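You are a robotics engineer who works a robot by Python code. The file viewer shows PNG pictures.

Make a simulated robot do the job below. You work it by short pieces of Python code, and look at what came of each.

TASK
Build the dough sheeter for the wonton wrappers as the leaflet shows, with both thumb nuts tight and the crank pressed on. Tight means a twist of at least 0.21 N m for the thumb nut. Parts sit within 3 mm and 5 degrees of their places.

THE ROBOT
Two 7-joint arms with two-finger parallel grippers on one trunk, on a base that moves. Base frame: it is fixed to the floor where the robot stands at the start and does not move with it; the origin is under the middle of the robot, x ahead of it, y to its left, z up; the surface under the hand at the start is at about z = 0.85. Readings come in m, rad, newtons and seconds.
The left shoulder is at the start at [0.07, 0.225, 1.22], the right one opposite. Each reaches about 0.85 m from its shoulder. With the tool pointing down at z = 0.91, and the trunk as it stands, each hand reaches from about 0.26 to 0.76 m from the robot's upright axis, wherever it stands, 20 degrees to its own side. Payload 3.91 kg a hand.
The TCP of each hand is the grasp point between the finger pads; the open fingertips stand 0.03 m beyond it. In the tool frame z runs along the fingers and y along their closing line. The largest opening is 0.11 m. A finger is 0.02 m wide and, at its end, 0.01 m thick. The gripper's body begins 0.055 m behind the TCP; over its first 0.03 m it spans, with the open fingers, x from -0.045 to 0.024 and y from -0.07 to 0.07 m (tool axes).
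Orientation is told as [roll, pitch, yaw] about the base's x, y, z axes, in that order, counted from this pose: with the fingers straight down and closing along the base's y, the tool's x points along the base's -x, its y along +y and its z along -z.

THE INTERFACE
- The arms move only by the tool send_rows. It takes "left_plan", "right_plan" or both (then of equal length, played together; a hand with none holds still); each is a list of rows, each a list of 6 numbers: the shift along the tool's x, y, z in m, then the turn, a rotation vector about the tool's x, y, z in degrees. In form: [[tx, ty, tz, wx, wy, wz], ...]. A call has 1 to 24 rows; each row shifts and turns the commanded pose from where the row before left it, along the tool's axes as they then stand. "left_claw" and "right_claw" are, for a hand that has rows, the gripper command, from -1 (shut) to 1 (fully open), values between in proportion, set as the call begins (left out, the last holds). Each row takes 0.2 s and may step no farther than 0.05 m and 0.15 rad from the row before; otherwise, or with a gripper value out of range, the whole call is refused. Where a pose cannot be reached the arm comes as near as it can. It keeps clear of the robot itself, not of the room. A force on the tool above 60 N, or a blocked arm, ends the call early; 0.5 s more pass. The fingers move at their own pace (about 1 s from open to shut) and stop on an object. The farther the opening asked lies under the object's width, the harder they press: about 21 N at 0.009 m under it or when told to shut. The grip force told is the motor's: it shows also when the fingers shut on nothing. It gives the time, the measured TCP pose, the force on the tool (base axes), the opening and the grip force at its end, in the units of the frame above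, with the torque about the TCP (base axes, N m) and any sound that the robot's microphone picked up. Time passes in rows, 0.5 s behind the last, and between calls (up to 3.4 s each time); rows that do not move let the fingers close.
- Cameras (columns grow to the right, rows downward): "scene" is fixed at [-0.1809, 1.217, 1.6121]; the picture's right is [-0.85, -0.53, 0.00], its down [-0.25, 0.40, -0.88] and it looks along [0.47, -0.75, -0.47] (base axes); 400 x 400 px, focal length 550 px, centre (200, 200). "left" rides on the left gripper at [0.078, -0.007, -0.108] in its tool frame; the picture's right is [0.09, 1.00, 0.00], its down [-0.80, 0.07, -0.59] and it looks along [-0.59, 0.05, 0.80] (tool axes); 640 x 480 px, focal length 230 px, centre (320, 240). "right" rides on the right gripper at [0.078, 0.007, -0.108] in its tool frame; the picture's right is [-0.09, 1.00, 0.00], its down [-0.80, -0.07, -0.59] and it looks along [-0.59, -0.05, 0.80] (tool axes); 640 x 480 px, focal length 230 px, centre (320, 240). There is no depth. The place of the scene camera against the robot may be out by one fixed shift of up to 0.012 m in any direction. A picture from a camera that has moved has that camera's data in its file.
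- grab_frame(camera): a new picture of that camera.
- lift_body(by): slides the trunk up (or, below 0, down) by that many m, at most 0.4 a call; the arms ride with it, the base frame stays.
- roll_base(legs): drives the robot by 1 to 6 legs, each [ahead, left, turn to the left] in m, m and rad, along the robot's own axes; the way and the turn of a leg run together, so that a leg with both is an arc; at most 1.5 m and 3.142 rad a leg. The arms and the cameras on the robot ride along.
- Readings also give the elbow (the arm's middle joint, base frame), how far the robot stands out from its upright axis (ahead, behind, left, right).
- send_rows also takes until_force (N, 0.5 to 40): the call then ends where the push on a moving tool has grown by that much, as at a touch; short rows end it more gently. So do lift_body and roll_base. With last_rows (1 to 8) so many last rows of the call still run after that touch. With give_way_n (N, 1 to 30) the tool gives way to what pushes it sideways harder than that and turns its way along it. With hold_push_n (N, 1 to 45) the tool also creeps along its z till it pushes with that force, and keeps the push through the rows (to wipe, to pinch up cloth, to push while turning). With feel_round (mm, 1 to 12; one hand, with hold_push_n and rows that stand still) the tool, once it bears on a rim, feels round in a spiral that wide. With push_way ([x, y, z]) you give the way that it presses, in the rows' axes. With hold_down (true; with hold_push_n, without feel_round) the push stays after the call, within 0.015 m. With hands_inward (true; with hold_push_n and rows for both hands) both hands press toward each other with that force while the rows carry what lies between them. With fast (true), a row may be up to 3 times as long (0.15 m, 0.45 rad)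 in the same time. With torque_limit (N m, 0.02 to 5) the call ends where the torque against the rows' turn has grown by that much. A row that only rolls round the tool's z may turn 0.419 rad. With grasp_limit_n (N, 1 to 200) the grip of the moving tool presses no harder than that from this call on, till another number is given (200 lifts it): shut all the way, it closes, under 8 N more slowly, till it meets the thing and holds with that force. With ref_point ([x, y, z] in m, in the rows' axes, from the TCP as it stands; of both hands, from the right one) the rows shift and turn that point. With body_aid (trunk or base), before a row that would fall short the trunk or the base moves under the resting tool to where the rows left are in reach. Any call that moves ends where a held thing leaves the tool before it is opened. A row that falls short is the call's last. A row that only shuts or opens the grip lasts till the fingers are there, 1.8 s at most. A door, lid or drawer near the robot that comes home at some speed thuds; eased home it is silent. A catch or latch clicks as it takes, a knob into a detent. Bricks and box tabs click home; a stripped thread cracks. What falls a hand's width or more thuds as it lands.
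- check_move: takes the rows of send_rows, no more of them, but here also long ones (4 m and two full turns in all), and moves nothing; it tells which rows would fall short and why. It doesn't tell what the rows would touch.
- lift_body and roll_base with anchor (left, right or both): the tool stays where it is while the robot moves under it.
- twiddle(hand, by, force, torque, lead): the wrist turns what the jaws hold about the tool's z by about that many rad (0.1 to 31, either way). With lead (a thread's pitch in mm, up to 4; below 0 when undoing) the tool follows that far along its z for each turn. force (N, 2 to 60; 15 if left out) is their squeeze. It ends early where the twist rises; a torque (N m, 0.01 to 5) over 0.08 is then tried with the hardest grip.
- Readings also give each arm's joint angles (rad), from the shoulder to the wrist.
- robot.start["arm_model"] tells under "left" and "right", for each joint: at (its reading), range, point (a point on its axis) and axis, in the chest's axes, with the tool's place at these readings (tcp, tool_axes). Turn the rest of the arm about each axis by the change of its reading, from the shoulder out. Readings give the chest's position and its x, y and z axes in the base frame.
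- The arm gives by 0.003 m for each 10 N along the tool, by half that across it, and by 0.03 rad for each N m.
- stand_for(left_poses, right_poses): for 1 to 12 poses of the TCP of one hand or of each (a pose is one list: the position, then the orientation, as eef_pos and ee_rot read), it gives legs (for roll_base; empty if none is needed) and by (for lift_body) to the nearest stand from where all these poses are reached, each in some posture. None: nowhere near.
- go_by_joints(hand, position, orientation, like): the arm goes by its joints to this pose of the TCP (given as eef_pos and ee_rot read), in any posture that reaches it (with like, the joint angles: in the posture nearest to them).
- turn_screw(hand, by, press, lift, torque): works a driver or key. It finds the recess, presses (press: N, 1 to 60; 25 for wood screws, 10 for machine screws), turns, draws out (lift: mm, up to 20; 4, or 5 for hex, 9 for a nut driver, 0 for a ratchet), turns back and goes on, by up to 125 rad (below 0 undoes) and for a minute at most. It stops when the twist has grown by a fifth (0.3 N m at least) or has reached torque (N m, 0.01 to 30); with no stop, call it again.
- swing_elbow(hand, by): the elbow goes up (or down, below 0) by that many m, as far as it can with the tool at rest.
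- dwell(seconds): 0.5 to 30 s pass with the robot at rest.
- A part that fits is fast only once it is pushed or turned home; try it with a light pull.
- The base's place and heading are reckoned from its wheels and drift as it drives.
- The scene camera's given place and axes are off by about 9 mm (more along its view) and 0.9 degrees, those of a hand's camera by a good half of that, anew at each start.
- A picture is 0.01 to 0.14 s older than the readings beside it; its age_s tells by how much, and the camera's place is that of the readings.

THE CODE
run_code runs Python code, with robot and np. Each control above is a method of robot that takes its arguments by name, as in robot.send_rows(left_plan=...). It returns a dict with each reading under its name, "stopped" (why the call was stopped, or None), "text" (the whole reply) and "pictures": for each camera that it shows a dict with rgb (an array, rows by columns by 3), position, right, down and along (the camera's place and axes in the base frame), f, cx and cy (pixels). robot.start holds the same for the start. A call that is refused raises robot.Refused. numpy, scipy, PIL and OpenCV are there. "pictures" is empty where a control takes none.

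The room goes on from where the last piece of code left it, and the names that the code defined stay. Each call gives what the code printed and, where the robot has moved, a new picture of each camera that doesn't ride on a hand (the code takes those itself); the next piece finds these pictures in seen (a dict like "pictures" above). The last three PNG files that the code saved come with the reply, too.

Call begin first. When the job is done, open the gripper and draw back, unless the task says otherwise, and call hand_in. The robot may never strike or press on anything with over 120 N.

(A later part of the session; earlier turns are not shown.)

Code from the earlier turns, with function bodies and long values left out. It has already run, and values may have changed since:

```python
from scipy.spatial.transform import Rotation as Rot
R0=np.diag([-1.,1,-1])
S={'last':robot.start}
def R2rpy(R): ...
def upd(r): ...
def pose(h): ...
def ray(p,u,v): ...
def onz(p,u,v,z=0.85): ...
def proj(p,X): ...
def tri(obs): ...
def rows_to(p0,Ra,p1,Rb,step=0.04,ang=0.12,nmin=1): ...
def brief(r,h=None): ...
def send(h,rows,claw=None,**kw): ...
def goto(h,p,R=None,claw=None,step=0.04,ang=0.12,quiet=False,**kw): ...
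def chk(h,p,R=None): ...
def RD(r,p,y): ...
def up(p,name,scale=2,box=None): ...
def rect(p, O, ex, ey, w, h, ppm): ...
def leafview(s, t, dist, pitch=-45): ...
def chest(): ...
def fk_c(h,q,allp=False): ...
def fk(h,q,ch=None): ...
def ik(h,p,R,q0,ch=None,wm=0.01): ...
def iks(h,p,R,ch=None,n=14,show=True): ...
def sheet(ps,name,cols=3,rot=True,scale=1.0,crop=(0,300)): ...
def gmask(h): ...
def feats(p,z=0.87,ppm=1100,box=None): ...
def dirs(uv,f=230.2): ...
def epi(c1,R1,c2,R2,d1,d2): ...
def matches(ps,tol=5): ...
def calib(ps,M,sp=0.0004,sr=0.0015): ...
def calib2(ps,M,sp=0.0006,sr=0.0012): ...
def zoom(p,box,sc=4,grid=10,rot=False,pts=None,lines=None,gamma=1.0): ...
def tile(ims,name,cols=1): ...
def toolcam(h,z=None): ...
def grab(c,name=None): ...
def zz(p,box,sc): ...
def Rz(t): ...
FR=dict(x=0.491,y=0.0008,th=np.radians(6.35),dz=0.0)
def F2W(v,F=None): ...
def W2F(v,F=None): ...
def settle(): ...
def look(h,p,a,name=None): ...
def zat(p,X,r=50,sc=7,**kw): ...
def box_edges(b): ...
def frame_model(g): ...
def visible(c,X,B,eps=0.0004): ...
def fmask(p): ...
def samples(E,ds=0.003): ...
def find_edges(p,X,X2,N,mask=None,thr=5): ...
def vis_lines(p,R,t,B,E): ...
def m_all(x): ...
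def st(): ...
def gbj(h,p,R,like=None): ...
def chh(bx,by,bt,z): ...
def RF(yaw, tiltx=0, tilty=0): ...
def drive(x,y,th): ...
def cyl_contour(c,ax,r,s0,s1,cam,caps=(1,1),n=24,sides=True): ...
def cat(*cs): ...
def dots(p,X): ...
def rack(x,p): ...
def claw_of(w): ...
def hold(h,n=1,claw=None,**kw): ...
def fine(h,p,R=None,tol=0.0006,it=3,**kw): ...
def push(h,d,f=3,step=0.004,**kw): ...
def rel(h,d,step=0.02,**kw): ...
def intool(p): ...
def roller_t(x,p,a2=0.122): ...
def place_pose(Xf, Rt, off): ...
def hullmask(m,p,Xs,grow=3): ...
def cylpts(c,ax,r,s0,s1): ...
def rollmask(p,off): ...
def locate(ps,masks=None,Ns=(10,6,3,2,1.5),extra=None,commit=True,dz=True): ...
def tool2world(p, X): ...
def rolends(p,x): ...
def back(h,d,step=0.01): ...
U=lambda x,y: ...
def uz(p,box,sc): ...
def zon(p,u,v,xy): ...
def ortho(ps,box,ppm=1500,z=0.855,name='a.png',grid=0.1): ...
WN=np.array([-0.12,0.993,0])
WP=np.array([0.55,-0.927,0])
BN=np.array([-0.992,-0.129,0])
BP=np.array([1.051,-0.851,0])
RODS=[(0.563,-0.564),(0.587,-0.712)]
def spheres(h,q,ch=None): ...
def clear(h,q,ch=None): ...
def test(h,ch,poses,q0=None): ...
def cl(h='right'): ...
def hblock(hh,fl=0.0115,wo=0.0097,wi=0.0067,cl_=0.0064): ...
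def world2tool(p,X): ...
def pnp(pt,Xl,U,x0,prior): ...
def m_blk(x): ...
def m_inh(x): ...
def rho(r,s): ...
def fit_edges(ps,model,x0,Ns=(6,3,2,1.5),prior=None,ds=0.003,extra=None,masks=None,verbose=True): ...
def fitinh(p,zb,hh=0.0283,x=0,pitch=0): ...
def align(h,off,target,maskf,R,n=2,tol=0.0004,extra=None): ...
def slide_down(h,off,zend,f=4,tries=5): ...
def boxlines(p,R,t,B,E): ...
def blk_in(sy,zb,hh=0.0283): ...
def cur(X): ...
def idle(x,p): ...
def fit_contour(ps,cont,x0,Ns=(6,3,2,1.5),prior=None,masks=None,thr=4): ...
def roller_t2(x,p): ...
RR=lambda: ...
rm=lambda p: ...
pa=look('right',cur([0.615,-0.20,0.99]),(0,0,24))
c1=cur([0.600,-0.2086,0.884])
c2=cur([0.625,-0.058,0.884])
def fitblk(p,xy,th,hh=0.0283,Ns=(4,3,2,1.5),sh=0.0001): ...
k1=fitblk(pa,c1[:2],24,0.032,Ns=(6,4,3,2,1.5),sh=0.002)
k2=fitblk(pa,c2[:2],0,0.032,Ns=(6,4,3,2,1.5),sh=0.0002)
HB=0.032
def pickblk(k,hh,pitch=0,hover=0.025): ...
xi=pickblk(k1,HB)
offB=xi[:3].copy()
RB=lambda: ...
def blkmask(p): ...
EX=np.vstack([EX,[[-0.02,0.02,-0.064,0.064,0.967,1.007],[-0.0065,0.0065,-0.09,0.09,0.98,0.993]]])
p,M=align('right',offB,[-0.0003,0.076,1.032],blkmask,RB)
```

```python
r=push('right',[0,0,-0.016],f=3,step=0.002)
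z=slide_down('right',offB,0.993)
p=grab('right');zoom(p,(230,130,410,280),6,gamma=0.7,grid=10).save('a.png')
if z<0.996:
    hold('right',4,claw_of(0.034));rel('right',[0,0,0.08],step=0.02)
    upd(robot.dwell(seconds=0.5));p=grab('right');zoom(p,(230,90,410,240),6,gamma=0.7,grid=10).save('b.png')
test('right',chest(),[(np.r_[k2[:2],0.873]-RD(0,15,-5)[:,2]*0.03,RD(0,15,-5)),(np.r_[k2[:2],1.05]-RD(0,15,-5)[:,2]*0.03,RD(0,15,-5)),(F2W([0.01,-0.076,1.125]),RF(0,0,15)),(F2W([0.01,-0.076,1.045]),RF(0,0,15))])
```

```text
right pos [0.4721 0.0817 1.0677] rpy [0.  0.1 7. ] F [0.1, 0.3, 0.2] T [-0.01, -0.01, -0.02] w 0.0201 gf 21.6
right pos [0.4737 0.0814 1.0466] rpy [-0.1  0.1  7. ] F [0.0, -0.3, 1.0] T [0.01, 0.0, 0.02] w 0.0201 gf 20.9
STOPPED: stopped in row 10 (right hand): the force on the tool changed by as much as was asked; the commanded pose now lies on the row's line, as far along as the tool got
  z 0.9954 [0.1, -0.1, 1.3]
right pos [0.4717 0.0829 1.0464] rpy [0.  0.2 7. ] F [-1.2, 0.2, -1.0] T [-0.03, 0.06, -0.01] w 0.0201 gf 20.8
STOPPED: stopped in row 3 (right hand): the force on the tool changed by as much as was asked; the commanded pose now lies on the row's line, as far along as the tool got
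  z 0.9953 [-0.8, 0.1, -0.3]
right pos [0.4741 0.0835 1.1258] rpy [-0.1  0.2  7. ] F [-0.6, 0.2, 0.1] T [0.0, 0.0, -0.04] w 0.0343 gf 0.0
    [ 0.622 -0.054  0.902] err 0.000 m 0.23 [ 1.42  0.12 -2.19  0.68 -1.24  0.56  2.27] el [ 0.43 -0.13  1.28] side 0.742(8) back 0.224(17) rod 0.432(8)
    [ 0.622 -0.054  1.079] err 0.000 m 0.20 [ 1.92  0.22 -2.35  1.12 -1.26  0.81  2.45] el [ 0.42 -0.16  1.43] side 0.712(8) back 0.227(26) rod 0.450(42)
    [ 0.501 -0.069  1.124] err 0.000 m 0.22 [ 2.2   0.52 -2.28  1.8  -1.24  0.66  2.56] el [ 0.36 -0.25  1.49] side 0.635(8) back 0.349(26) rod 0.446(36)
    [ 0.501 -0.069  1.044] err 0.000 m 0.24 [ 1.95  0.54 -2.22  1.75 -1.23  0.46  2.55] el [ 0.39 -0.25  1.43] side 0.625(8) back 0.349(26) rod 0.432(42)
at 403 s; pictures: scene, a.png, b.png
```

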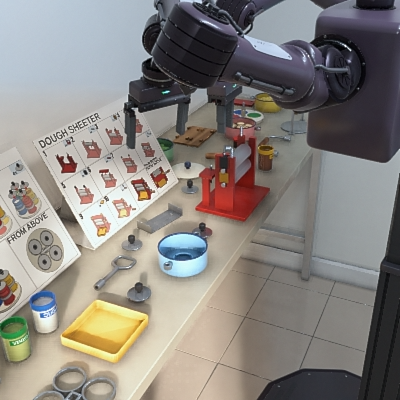

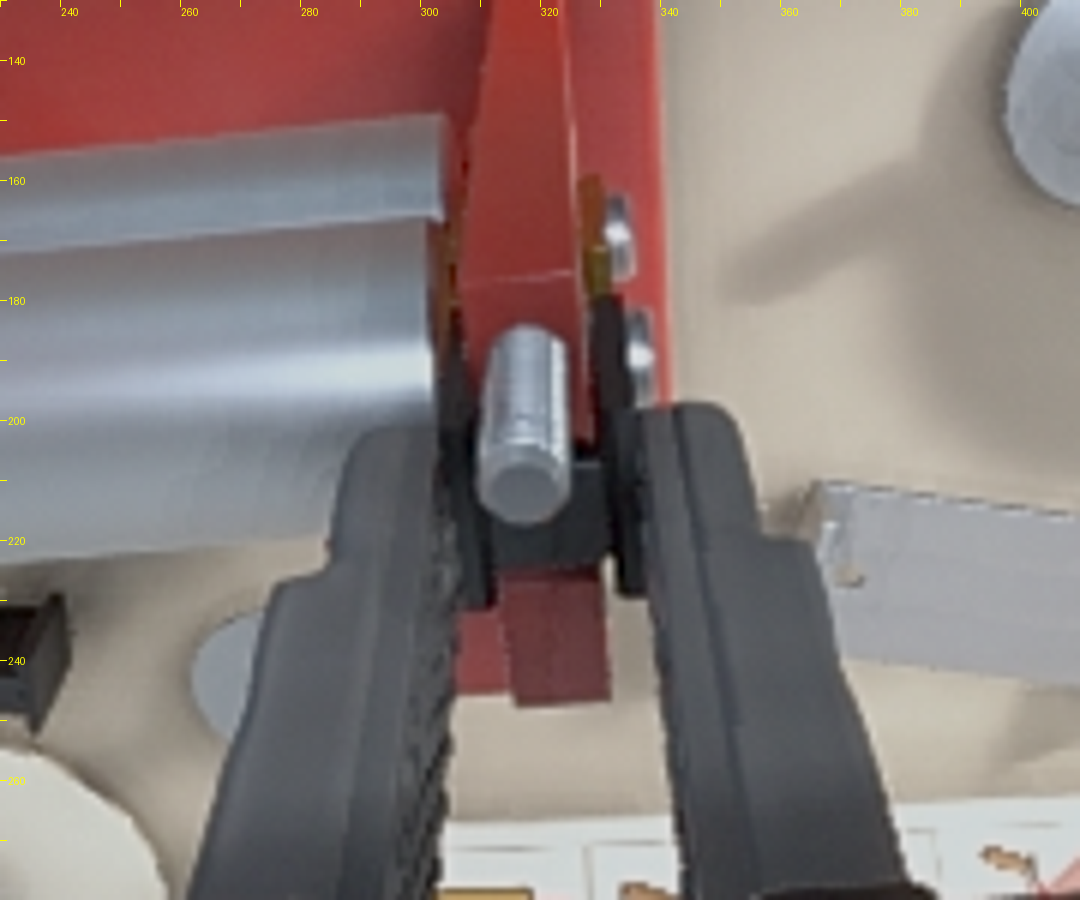

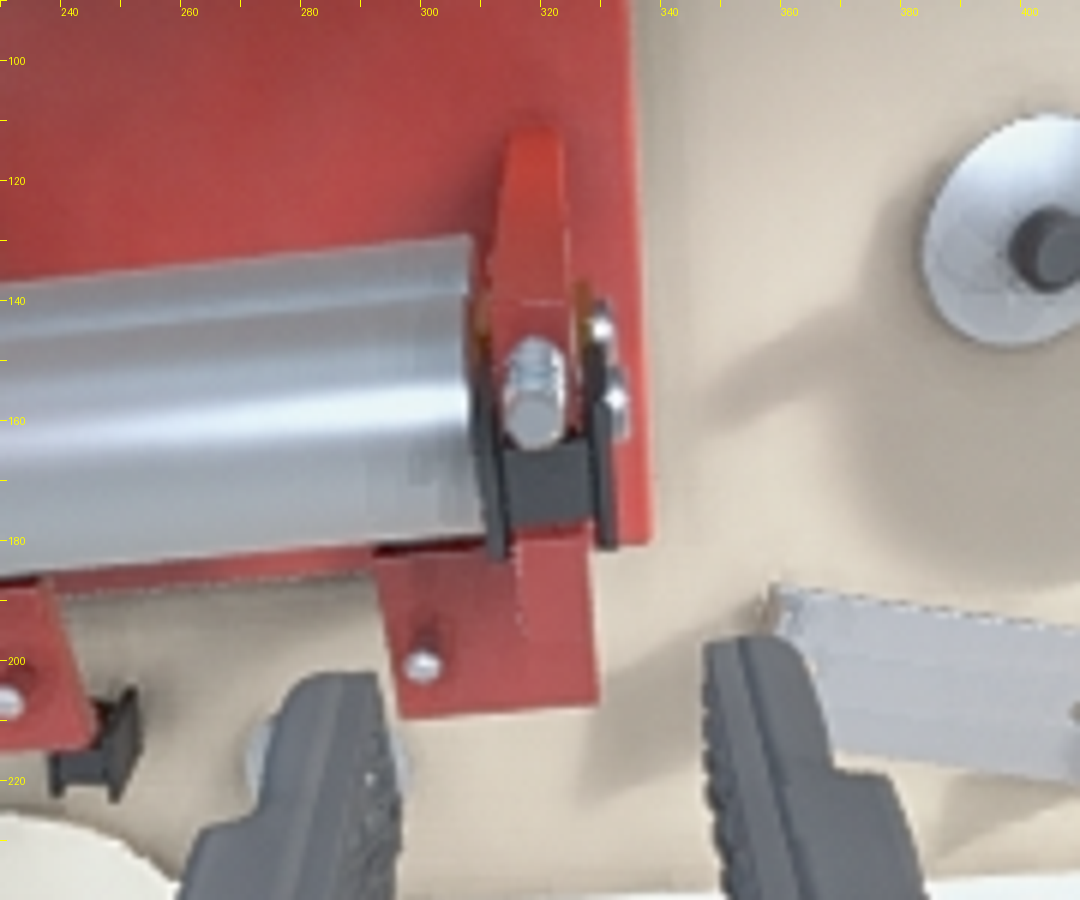

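```python
Rg=RD(0,15,-5)
goto('right',[0.56,-0.05,1.13],RD(0,6,2),step=0.03)
goto('right',[0.635,-0.056,1.10],Rg,step=0.03)
goto('right',[0.635,-0.056,0.97],Rg,step=0.02)
upd(robot.dwell(seconds=0.5));pa=grab('right')
k2=fitblk(pa,k2[:2],np.degrees(k2[2]),HB,Ns=(6,4,3,2,1.5))
zoom(pa,(200,0,440,260),4,gamma=0.6,lines=vis_lines(pa,*m_blk(k2))).save('b.png')
```

```text
right pos [ 0.559  -0.0509  1.1301] rpy [0.3 5.8 2.1] F [0.3, 0.2, 0.1] T [0.01, -0.02, 0.0] w 0.0343 gf 0.1
right pos [ 0.6377 -0.056   1.0993] rpy [-0.6 15.  -5.2] F [-0.6, 0.0, -0.9] T [-0.01, -0.06, 0.02] w 0.0343 gf 0.2
right pos [ 0.6313 -0.0553  0.9703] rpy [ 0.1 15.1 -5.1] F [0.0, -0.1, -0.9] T [-0.02, -0.01, 0.0] w 0.0343 gf 0.0
fit n 351 med px 0.24
[ 0.6153 -0.0523 -0.0778  0.032   0.0118  0.0104  0.852 ] -4.457364428363202
at 409 s; pictures: scene, b.png
```

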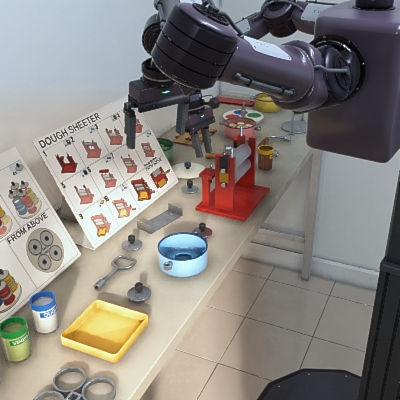

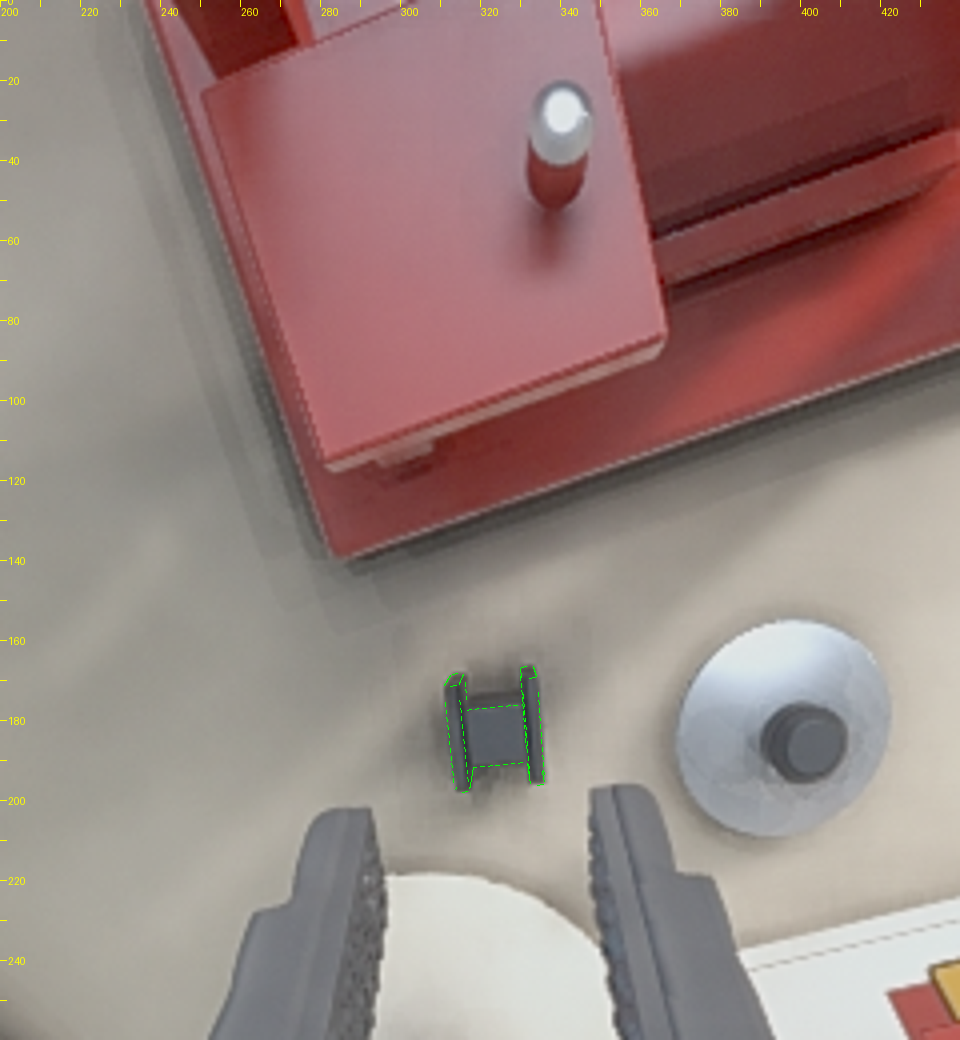

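```python
xi=pickblk(k2,HB,pitch=15)
```

```text
right pos [ 0.6251 -0.0508  0.9278] rpy [ 0.1 14.9 -4.1] F [-0.6, 0.0, 0.1] T [0.02, 0.03, 0.0] w 0.0382 gf 0.1
right pos [ 0.6214 -0.053   0.9017] rpy [ 0.1 14.9 -4.1] F [0.3, 0.2, 0.2] T [0.0, -0.02, -0.03] w 0.0382 gf 0.0
fit n 338 med px 0.28
[ 0.6146 -0.0528 -0.0883  0.032   0.0117  0.0103  0.852 ] -5.05697827164848
[[ 0.002  -0.0003  0.0194]
 [-0.0063 -0.0003  0.0503]]
right pos [ 0.6215 -0.052   0.9031] rpy [-0.3 15.4 -4.1] F [0.6, -0.3, -0.1] T [0.03, 0.03, 0.04] w 0.0202 gf 20.7
right pos [ 0.6209 -0.0539  0.9322] rpy [-0.3 15.3 -4.1] F [0.3, 0.7, 0.1] T [0.0, 0.03, -0.03] w 0.0202 gf 21.0
fit n 349 med px 0.22
[-0.0067  0.      0.0503] [ -0.0863 -16.1248   0.0219] [0.032  0.0118 0.0102]
at 419 s; pictures: scene, a.png
```

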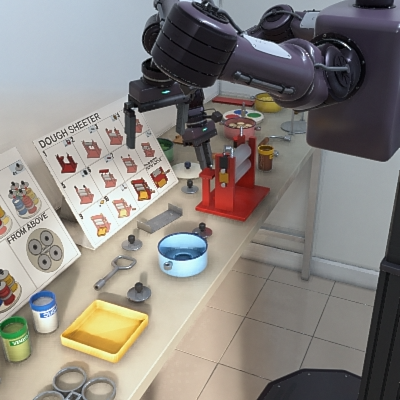

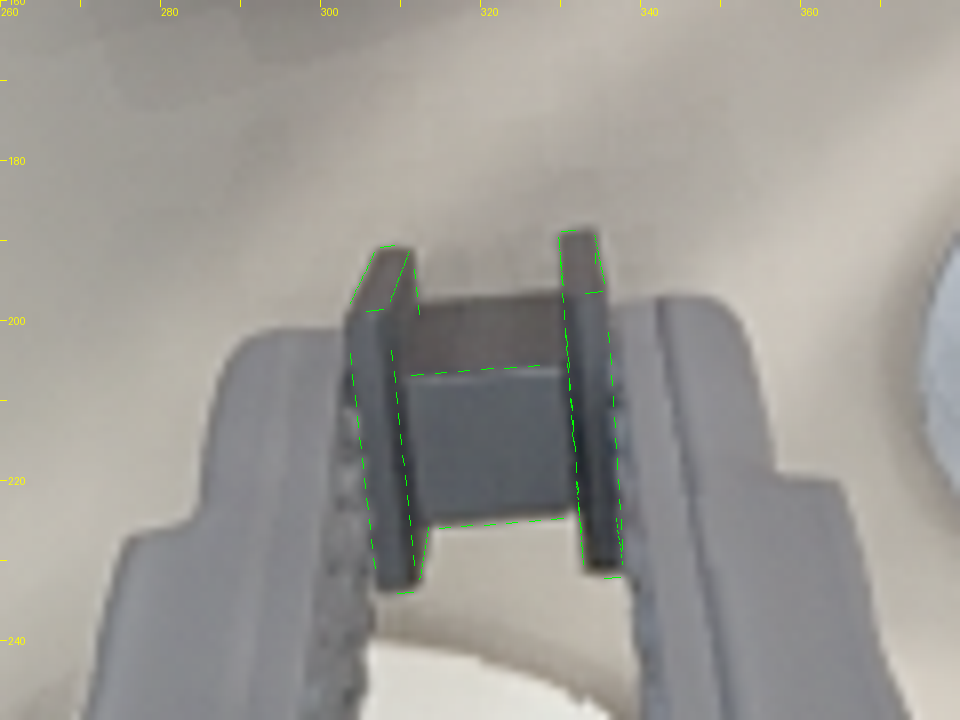

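```python
offB=xi[:3].copy();RB=lambda:RF(0,0,15.5)
goto('right',[0.622,-0.054,1.13],None,step=0.025)
goto('right',place_pose([0,-0.076,1.075],RB(),offB),RB(),step=0.025)
p,M=align('right',offB,[0,-0.076,1.072],blkmask,RB,n=1)
r=push('right',[0,0,-0.040],f=3)
p,M=align('right',offB,[-0.0003,-0.076,1.032],blkmask,RB)
zoom(p,(250,130,410,270),7,gamma=0.7,grid=10).save('a.png')
```

```text
right pos [ 0.6226 -0.0537  1.1307] rpy [ 0.2 15.4 -4. ] F [0.2, -0.2, -1.3] T [0.01, 0.03, 0.02] w 0.0202 gf 21.5
right pos [ 0.4968 -0.0711  1.1227] rpy [ 0.1 15.5  6.9] F [0.5, -0.2, 0.4] T [-0.03, 0.02, 0.02] w 0.0202 gf 20.9
fit n 441 med px 0.18
frame [0.4808 0.0061] th 7.04 dz -0.0007 change mm [-0.8  0.4  0.4] deg 0.01
  part at [-0.0015 -0.0783  1.0736] err mm [ 1.5  2.3 -1.6] rot err [-0.12  0.07  0.19]
fit n 454 med px 0.17
frame [0.4808 0.0075] th 6.90 dz -0.0015 change mm [-0.   1.4 -0.8] deg -0.14
  part at [ 0.0002 -0.0766  1.072 ] err mm [-0.2  0.6 -0. ] rot err [-0.12  0.07  0.05]
right pos [ 0.497  -0.0685  1.0816] rpy [ 0.  15.5  6.9] F [0.2, -0.4, 0.5] T [-0.01, -0.02, -0.01] w 0.0202 gf 21.0
fit n 449 med px 0.15
frame [0.4801 0.0063] th 6.99 dz -0.0004 change mm [-0.7 -1.2  1.1] deg 0.09
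  part at [ 0.0012 -0.0761  1.0319] err mm [-1.5  0.1  0.1] rot err [-0.12  0.07  0.14]
fit n 424 med px 0.17
frame [0.4814 0.0068] th 7.11 dz -0.0000 change mm [1.3 0.5 0.4] deg 0.12
  part at [-0.0007 -0.0759  1.0324] err mm [ 0.4 -0.1 -0.4] rot err [-0.12  0.07  0.26]
at 428 s; pictures: scene, a.png
```

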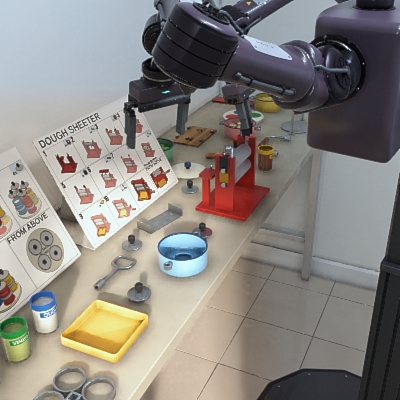

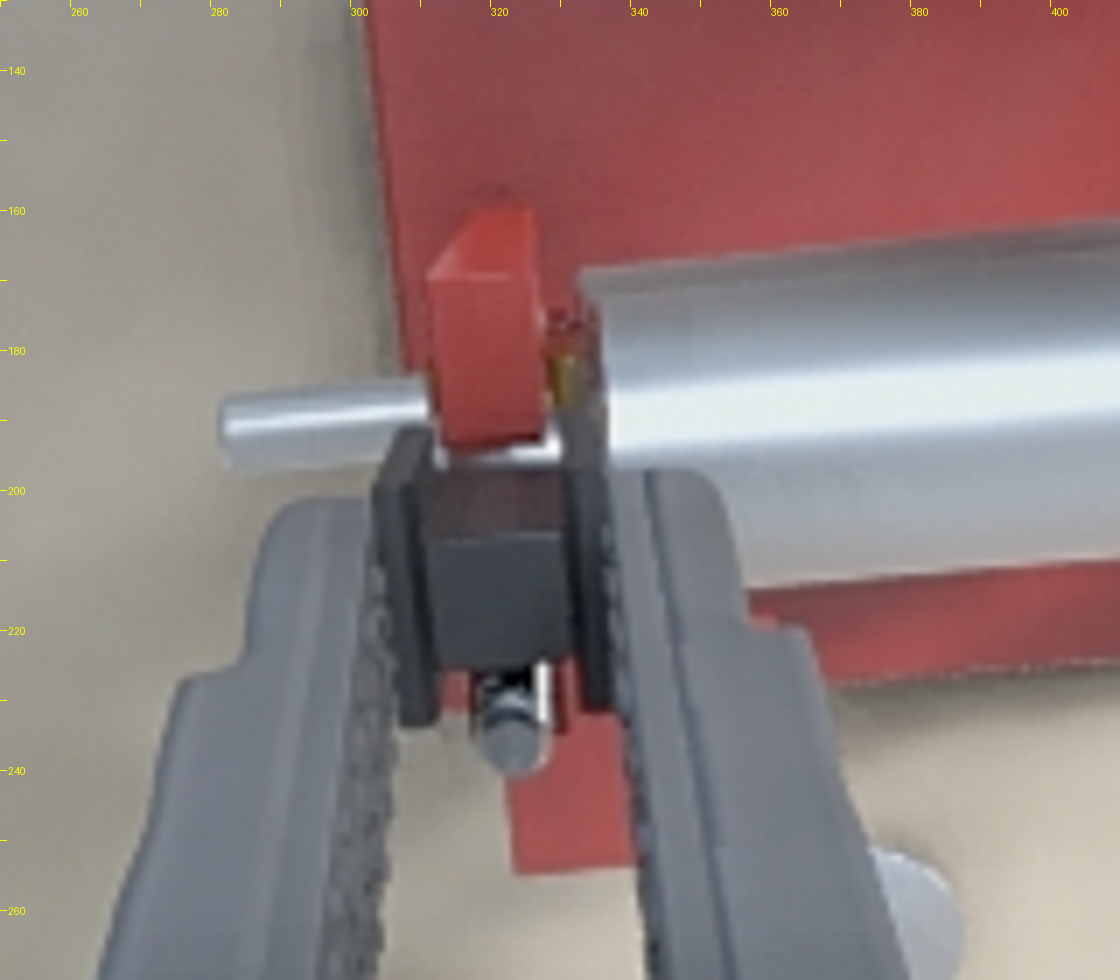

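```python
r=push('right',[0,0,-0.016],f=3,step=0.002)
z=slide_down('right',offB,0.993)
if z<0.996:
    hold('right',4,claw_of(0.034));rel('right',[0,0,0.08],step=0.02)
    pa=look('right',F2W([0.0,-0.13,1.10]),(0,-30,75))
    M=locate([pa],extra=EX,Ns=(3,2,1.5),commit=False)
    zat(pa,F2W([0,-0.05,0.99]),r=90,sc=7,gamma=0.6,lines=vis_lines(pa,*blk_in(-1,0.993,0.032))+vis_lines(pa,*blk_in(1,0.993,0.032))).save('a.png')
```

```text
right pos [ 0.4976 -0.0689  1.0679] rpy [ 0.1 15.4  6.9] F [0.2, 0.7, -0.4] T [-0.05, 0.0, 0.0] w 0.0202 gf 21.0
right pos [ 0.4987 -0.0679  1.0442] rpy [ 0.1 15.5  6.9] F [0.3, 0.3, 1.4] T [0.04, 0.0, 0.02] w 0.0202 gf 20.5
STOPPED: stopped in row 9 (right hand): the force on the tool changed by as much as was asked; the commanded pose now lies on the row's line, as far along as the tool got
  z 0.994 [0.3, -0.7, 0.1]
right pos [ 0.4978 -0.0673  1.1251] rpy [ 0.  15.5  6.9] F [0.6, 0.0, -0.4] T [-0.01, -0.01, -0.01] w 0.0341 gf 0.0
right pos [ 0.4956 -0.1227  1.0983] rpy [ -0.2 -30.   75.3] F [-0.1, -0.4, -0.2] T [0.0, 0.02, -0.04] w 0.0341 gf 0.0
fit n 549 med px 0.16
frame [0.4801 0.0064] th 6.87 dz -0.0004 change mm [-1.3 -0.4 -0.3] deg -0.24
box (258, 78, 438, 258) sc 7
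at 440 s; pictures: scene, a.png
```

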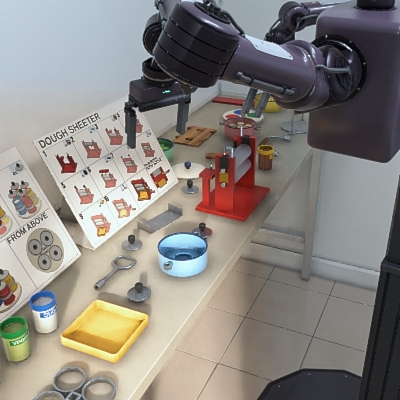

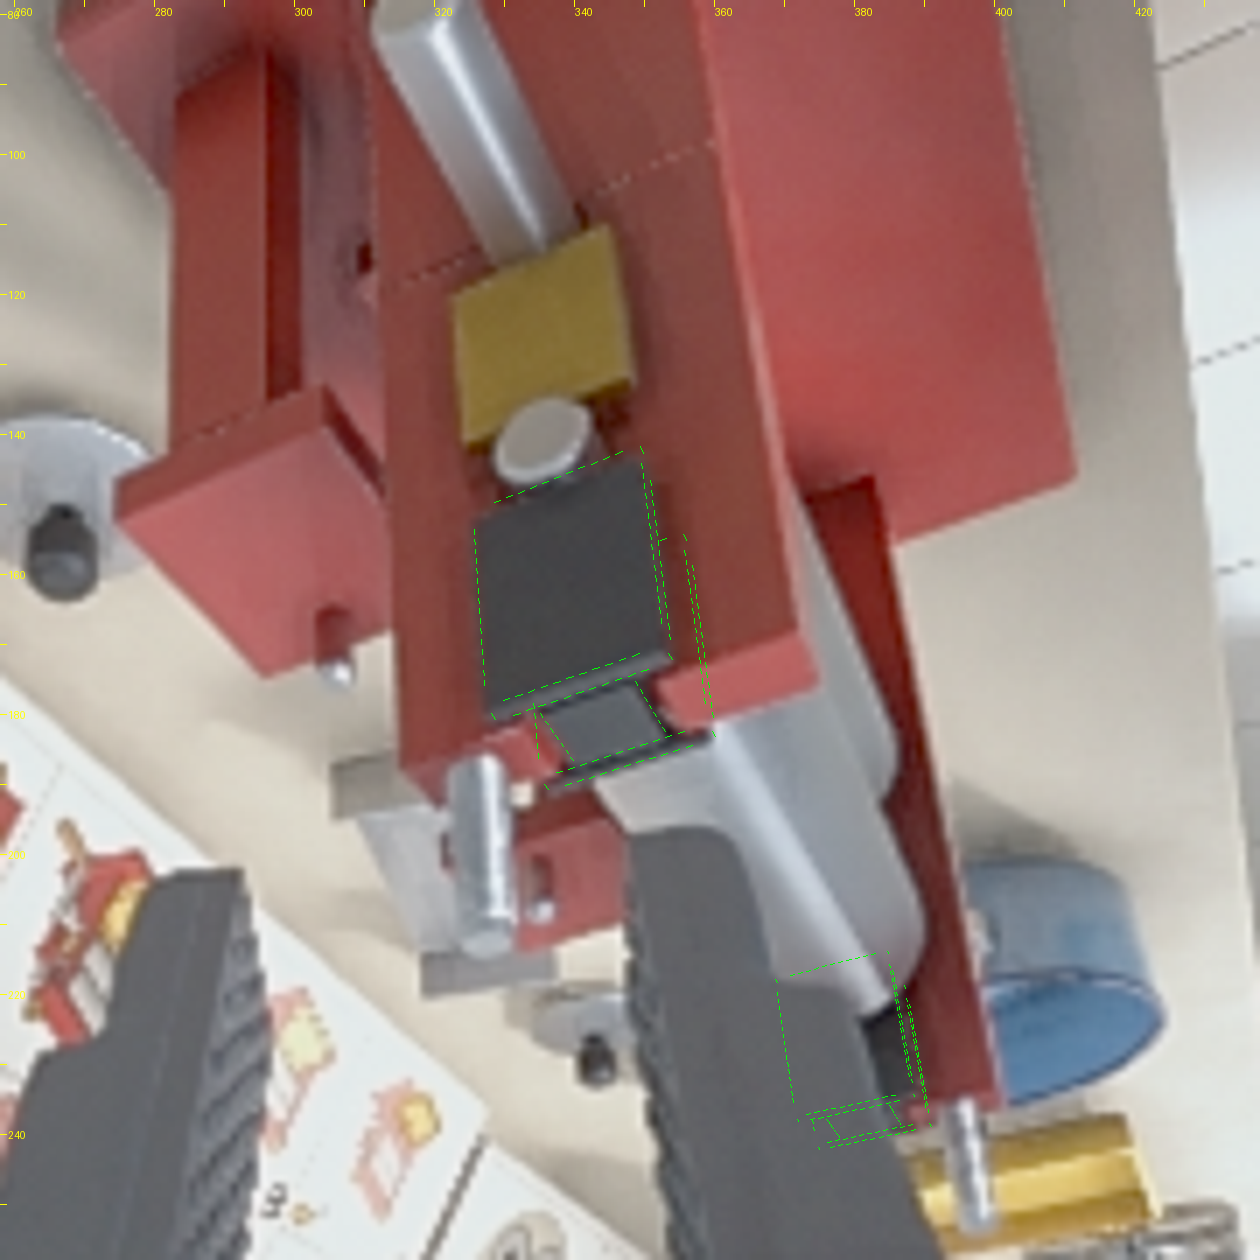

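```python
FRW=dict(x=0.4895,y=-0.001,th=np.radians(6.4),dz=0)
def curw(X): return F2W(W2F(X,FRW),dict(FR,dz=0))
def setwalls():
    global WN,WP,BN,BP,RODS
    Rr=Rz(FR['th']-FRW['th']);WN=Rr@[-0.12,0.993,0];BN=Rr@[-0.992,-0.129,0];WP=curw([0.55,-0.927,0]);BP=curw([1.051,-0.851,0]);RODS=[tuple(curw([x,y,0])[:2]) for x,y in[(0.563,-0.564),(0.587,-0.712)]]
setwalls()
goto('right',[0.57,-0.10,1.20],RD(0,0,8),claw=claw_of(0.075))
drive(0.32,-0.35,0);cl()
bc=curw([0.9285,-0.774,0.862]);print(bc)
goto('right',bc+[-0.03,0.04,0.26],RD(0,-6,10),step=0.03);cl()
pa=look('right',bc+[-0.0,0.0,0.15],(0,-6,10));cl()
zoom(pa,(220,20,420,260),5,gamma=0.7).save('a.png')
```

```text
right pos [ 0.5721 -0.0988  1.2012] rpy [-0.3 -0.1  8. ] F [0.5, -0.7, 0.9] T [-0.02, 0.03, 0.0] w 0.075 gf 0.0
base [0.3188, -0.3409, -0.006] None
   el [0.5841, -0.732, 1.5011] q [2.321, 0.62, -2.208, 1.717, -1.337, 0.557, 2.407] side 0.122(8) back 0.147(40) rod 0.252(0)
[ 0.9299 -0.7607  0.862 ]
right pos [ 0.8984 -0.7214  1.1232] rpy [ 0.3 -5.8 10.1] F [0.6, 0.0, -0.5] T [0.0, -0.01, 0.0] w 0.075 gf 0.0
   el [0.5826, -0.7725, 1.4427] q [2.117, 0.796, -2.346, 1.326, -1.194, 0.422, 1.883] side 0.079(8) back 0.099(36) rod 0.236(48)
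right pos [ 0.9317 -0.7611  1.0125] rpy [-0.3 -6.2 10.1] F [-0.2, 1.1, -0.4] T [0.03, -0.03, 0.04] w 0.075 gf 0.0
   el [0.622, -0.7582, 1.362] q [1.731, 0.745, -2.185, 0.993, -1.082, 0.351, 1.716] side 0.042(43) back 0.074(36) rod 0.218(6)
at 451 s; pictures: scene, a.png
```

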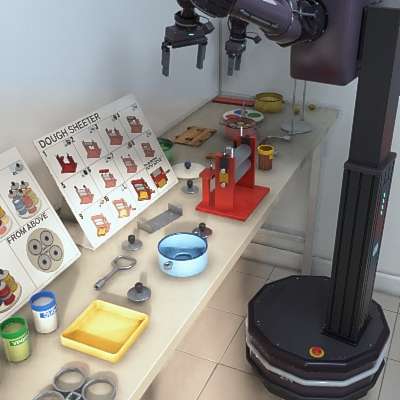

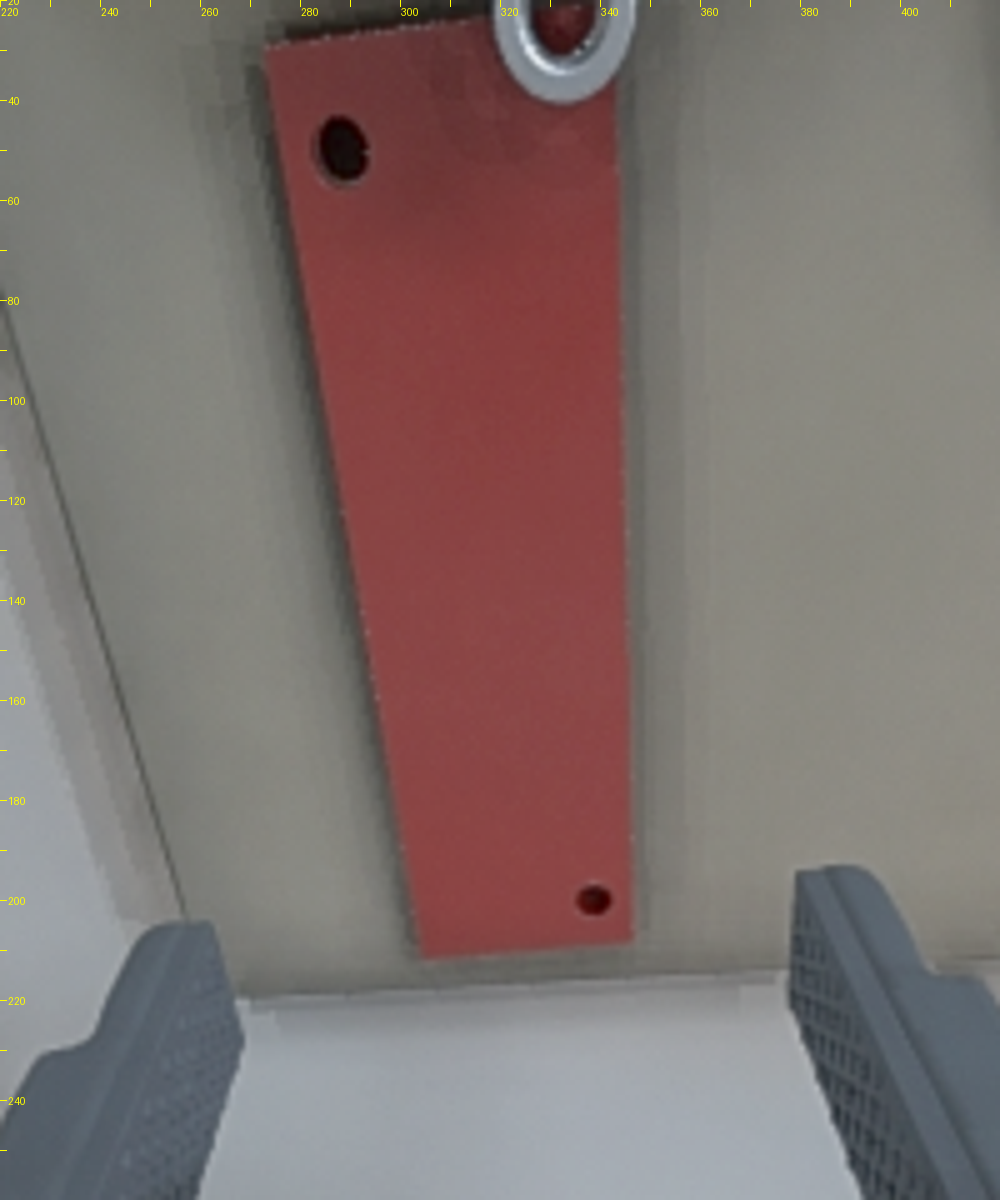

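```python
pb=look('right',bc+[-0.035,0.07,0.15],(0,-6,10));cl()
def circ(c,r,n=20):
    t=np.linspace(0,2*np.pi,n,endpoint=False);f=lambda t:c+r*np.c_[np.cos(t),np.sin(t),0*t];return f(t),f(t+0.02)
def seg(a_,b_,n): t=np.linspace(0.04,0.96,n)[:,None];return a_+(b_-a_)*t,a_+(b_-a_)*(t+0.005)
def bridge_local(L,Wd,hx,hy,rh):
    c=np.array([[-L,-Wd,0],[L,-Wd,0],[L,Wd,0],[-L,Wd,0]])
    return cat(seg(c[0],c[1],50),seg(c[1],c[2],16),seg(c[2],c[3],50),seg(c[3],c[0],16),circ(np.array([hx,hy,0]),rh),circ(np.array([-hx,-hy,0]),rh))
def br(x,p):
    X,X2=bridge_local(*x[4:9]);R=Rz(x[3]);return X@R.T+x[:3],X2@R.T+x[:3]
a=zz(pa,(220,20),5);h1=onz(*a(341,150),0.862);h2=onz(*a(593,900),0.862);print(h1,h2,np.linalg.norm(h2-h1))
x0=np.r_[(h1+h2)/2,np.arctan2(*(h2-h1)[[1,0]])-np.arctan2(0.0177,0.076),0.089,0.0267,0.076,0.0177,0.005]
xbr=fit_contour([pa,pb],br,x0,Ns=(5,3,2,1.5),prior=np.array([.005,.005,.004,.05,.004,.002,.002,.002,.002]));print(xbr,np.degrees(xbr[3]))
zoom(pb,(130,20,400,260),5,gamma=0.7,pts=proj(pb,br(xbr,pb)[0][::2])).save('a.png')
```

```text
right pos [ 0.8952 -0.6883  1.0119] rpy [ 0.1 -6.   9.9] F [0.5, 0.1, 0.5] T [0.02, 0.0, -0.06] w 0.075 gf 0.0
   el [0.6015, -0.7772, 1.3627] q [1.758, 0.834, -2.086, 1.337, -1.126, 0.173, 1.92] side 0.070(8) back 0.100(36) rod 0.177(48)
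[ 0.8604 -0.7933  0.862 ] [ 1.0033 -0.7307  0.862 ] 0.15599670880720923
fit n 315 med px 0.11
[ 0.9322 -0.7619  0.8618  0.1818  0.0901  0.028   0.0763  0.0177  0.004 ] 10.419079500000008
at 452 s; pictures: scene, a.png
```

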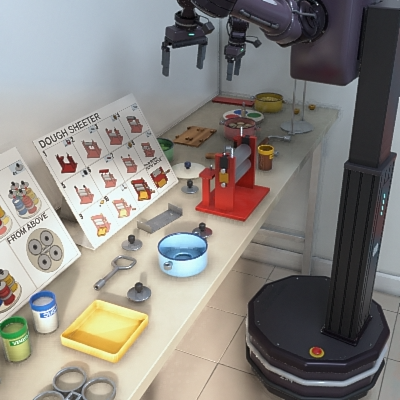

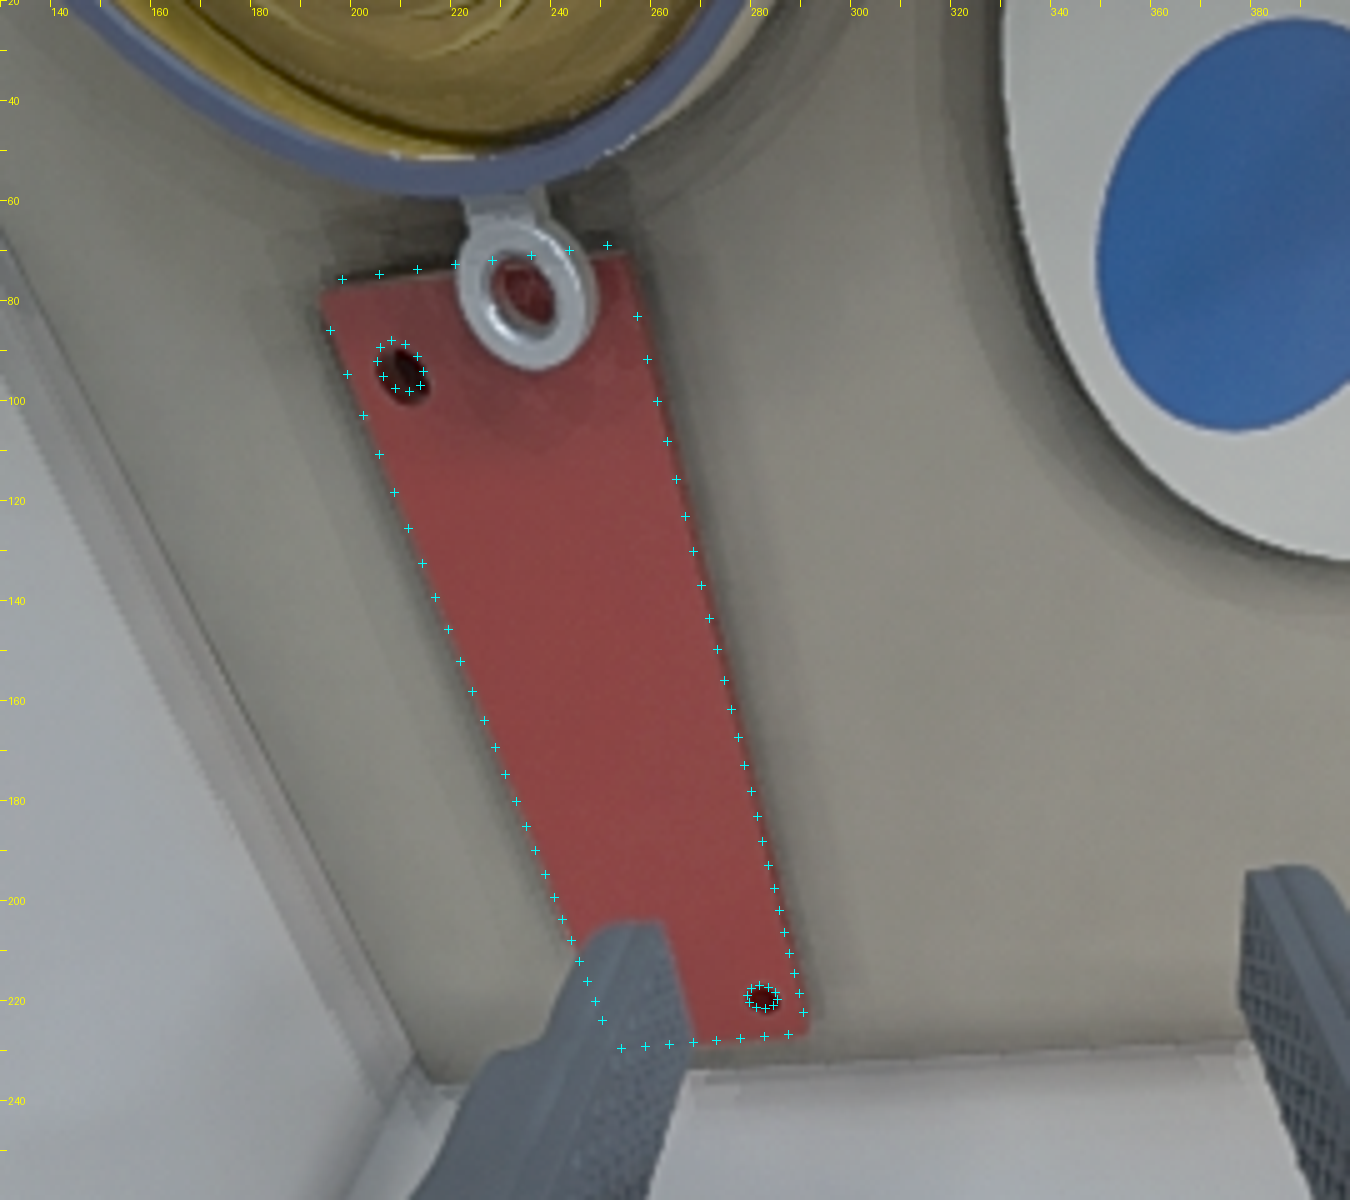

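```python
b=zz(pb,(130,20),5);ring=onz(*b(528,293),0.897);Rbr=Rz(xbr[3]);print('ring in bridge frame',(ring-xbr[:3])@Rbr,(onz(*b(535,370),0.897)-xbr[:3])@Rbr,'table back',(onz(*b(900,1060),0.851)-xbr[:3])@Rbr)
Rg=RD(0,0,np.degrees(xbr[3]));G=np.r_[xbr[:2],0.8835]
test('right',chest(),[(G,Rg)]);chk('right',G,Rg)
```

```text
ring in bridge frame [-0.0889  0.0203  0.0352] [-0.0789  0.0178  0.0352] table back [ 0.1124  0.0508 -0.0108]
    [ 0.932 -0.762  0.884] err 0.000 m 0.11 [ 1.34  0.37 -2.45  0.36 -0.85  0.74  1.78] el [ 0.66 -0.66  1.25] side 0.040(42) back 0.060(36) rod 0.135(8)
every row is in reach
at 452 s; pictures: scene
```

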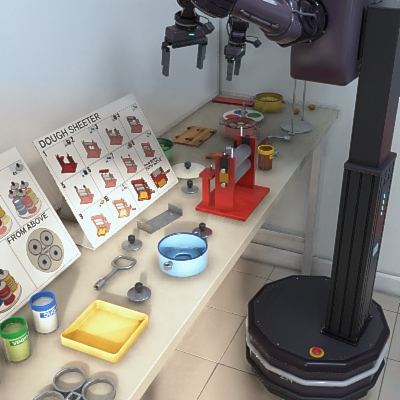

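```python
drive(0.348,-0.355,0);cl()
fine('right',np.r_[xbr[:2],0.96],Rg,step=0.02);cl()
upd(robot.dwell(seconds=0.5));p=grab('right')
xbr=fit_contour([p],br,xbr,Ns=(6,3,2,1.5),prior=np.array([.005,.005,.0005,.05,1e-4,1e-4,1e-4,1e-4,1e-3]));print(xbr,np.degrees(xbr[3]))
Rg=RD(0,0,np.degrees(xbr[3]))
fine('right',np.r_[xbr[:2],0.897],Rg,step=0.015);cl()
r=push('right',[0,0,-0.02],f=2.5,step=0.002);cl()
ztouch=pose('right')[0][2]
upd(robot.dwell(seconds=0.5));p=grab('right')
xbr=fit_contour([p],br,xbr,Ns=(4,2,1.5),prior=np.array([.005,.005,.0005,.05,1e-4,1e-4,1e-4,1e-4,1e-3]));print(xbr,np.degrees(xbr[3]),world2tool(p,xbr[:3]))
zoom(p,(200,0,440,280),4,gamma=0.7,pts=proj(p,br(xbr,p)[0][::2])).save('a.png')
```

```text
base [0.3476, -0.3564, -0.004] None
   el [0.631, -0.7925, 1.3681] q [1.756, 0.833, -2.087, 1.335, -1.126, 0.173, 1.92] side 0.051(8) back 0.070(36) rod 0.209(48)
right pos [ 0.9305 -0.7631  0.9599] rpy [-0.1  0.1 10.4] F [0.5, -0.7, -1.2] T [0.02, 0.0, 0.04] w 0.075 gf 0.0
   el [0.6553, -0.7652, 1.3353] q [1.618, 0.712, -2.155, 0.976, -1.115, 0.326, 1.717] side 0.040(42) back 0.067(36) rod 0.199(6)
fit n 170 med px 0.11
[ 0.9326 -0.7625  0.8612  0.1782  0.0901  0.028   0.0763  0.0177  0.0041] 10.209558437702244
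right pos [ 0.9338 -0.7626  0.898 ] rpy [-0.5  0.  10. ] F [0.0, 0.5, 0.8] T [0.05, -0.03, -0.02] w 0.075 gf 0.1
   el [0.6678, -0.7443, 1.2925] q [1.452, 0.623, -2.143, 0.806, -1.012, 0.34, 1.707] side 0.040(42) back 0.064(36) rod 0.169(6)
right pos [ 0.9351 -0.7623  0.8792] rpy [-0.3  0.1 10.1] F [0.1, 0.6, -0.2] T [0.02, -0.02, 0.0] w 0.0751 gf 0.5
STOPPED: stopped in row 11 (right hand): the force on the tool changed by as much as was asked; the commanded pose now lies on the row's line, as far along as the tool got
   el [0.6701, -0.7328, 1.2842] q [1.405, 0.588, -2.143, 0.738, -0.986, 0.36, 1.698] side 0.040(42) back 0.063(36) rod 0.158(7)
fit n 103 med px 0.07
[ 0.9336 -0.763   0.8609  0.1784  0.0901  0.028   0.0763  0.0177  0.0043] 10.222296410835702 [0.0008 0.0006 0.019 ]
at 462 s; pictures: scene, a.png
```

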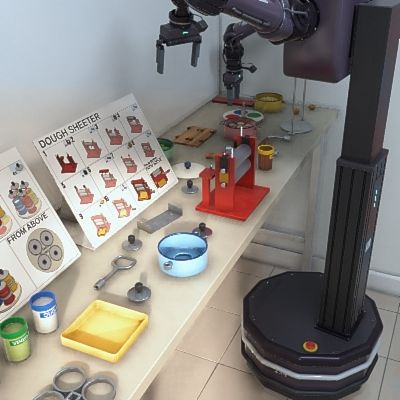

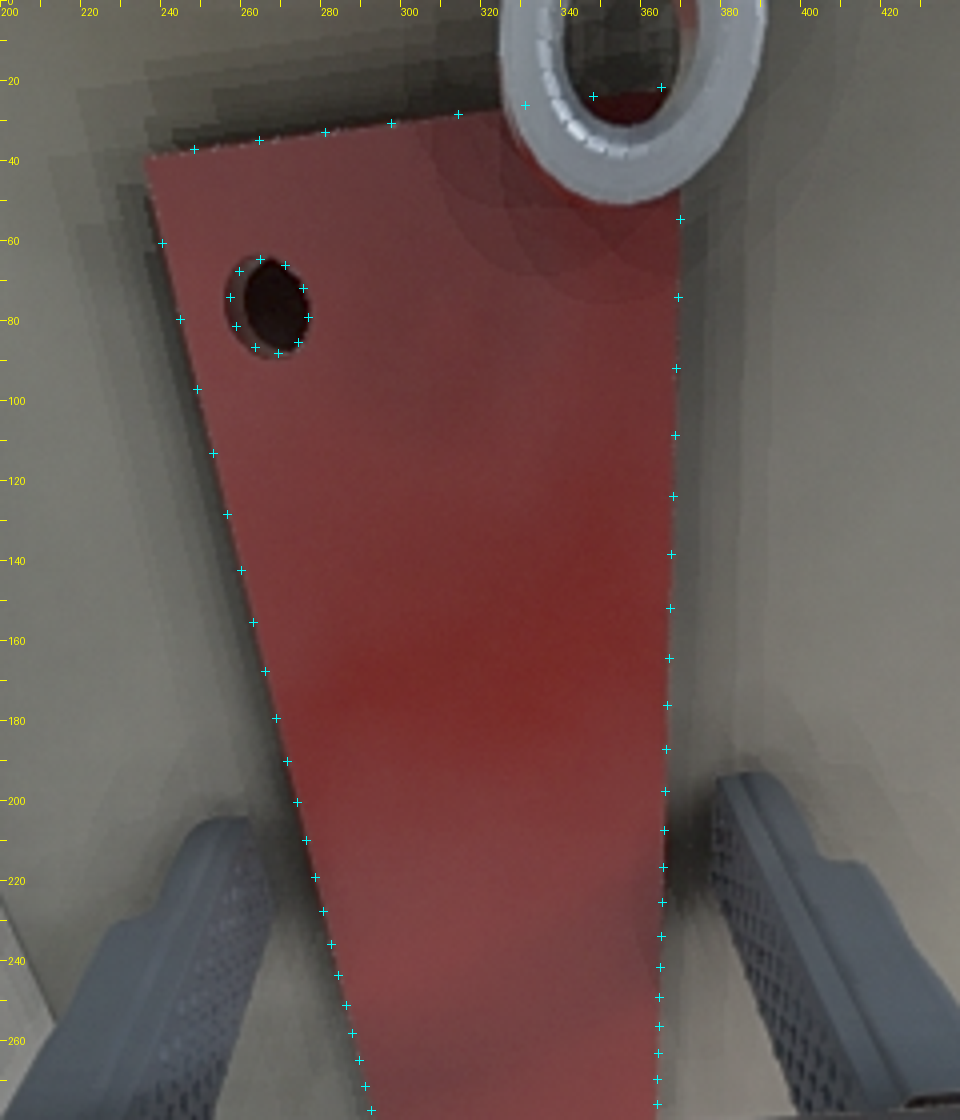

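```python
rel('right',[0,0,0.001])
r=hold('right',6,-1);brief(r,'right')
rel('right',[0,0,0.016],step=0.004)
upd(robot.dwell(seconds=0.5));p=grab('right');pt=intool(p)
def br_t(x,p):
    X,X2=bridge_local(0.0901,0.028,0.0763,0.0177,0.0044);R=Rot.from_rotvec(x[3:6]).as_matrix()@R0;return X@R.T+x[:3],X2@R.T+x[:3]
xh=fit_contour([pt],br_t,[0.0008,0,0.020,0,0,0],Ns=(4,2,1.5),prior=np.array([.002,.001,.001,.01,.02,.01]));print(xh[:3],np.degrees(xh[3:]))
assert abs(np.degrees(xh[4]))<3
r=push('right',Rz(xbr[3])@[0.005,0.075,0],f=3,step=0.005)
upd(robot.dwell(seconds=0.5));p=grab('right')
zoom(p,(140,0,500,280),3,gamma=0.7,pts=proj(pt,br_t(xh,pt)[0][::2])).save('a.png');cl()
```

```text
right pos [ 0.9331 -0.7623  0.8816] rpy [-0.5  0.  10. ] F [-0.7, 0.0, 0.8] T [-0.02, -0.01, -0.02] w 0.075 gf 0.2
right pos [ 0.9342 -0.7622  0.8815] rpy [-0.3  0.1 10. ] F [-1.5, -0.2, 1.4] T [0.04, 0.27, 0.04] w 0.0554 gf 21.3
right pos [ 0.9338 -0.7641  0.8962] rpy [-0.3  0.1 10. ] F [-0.4, -0.1, -2.9] T [-0.01, 0.0, 0.02] w 0.0554 gf 21.4
fit n 87 med px 0.11
[ 0.0008 -0.0002  0.0207] [-0.0088  0.0096 -0.1732]
right pos [ 0.9254 -0.6878  0.8968] rpy [-0.5  0.2 10. ] F [-0.5, 0.3, -3.1] T [0.0, 0.0, 0.02] w 0.0554 gf 20.2
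   el [0.6704, -0.7394, 1.2958] q [1.452, 0.616, -2.037, 1.0, -1.061, 0.187, 1.852] side 0.098(8) back 0.061(36) rod 0.170(6)
at 471 s; pictures: scene, a.png
```

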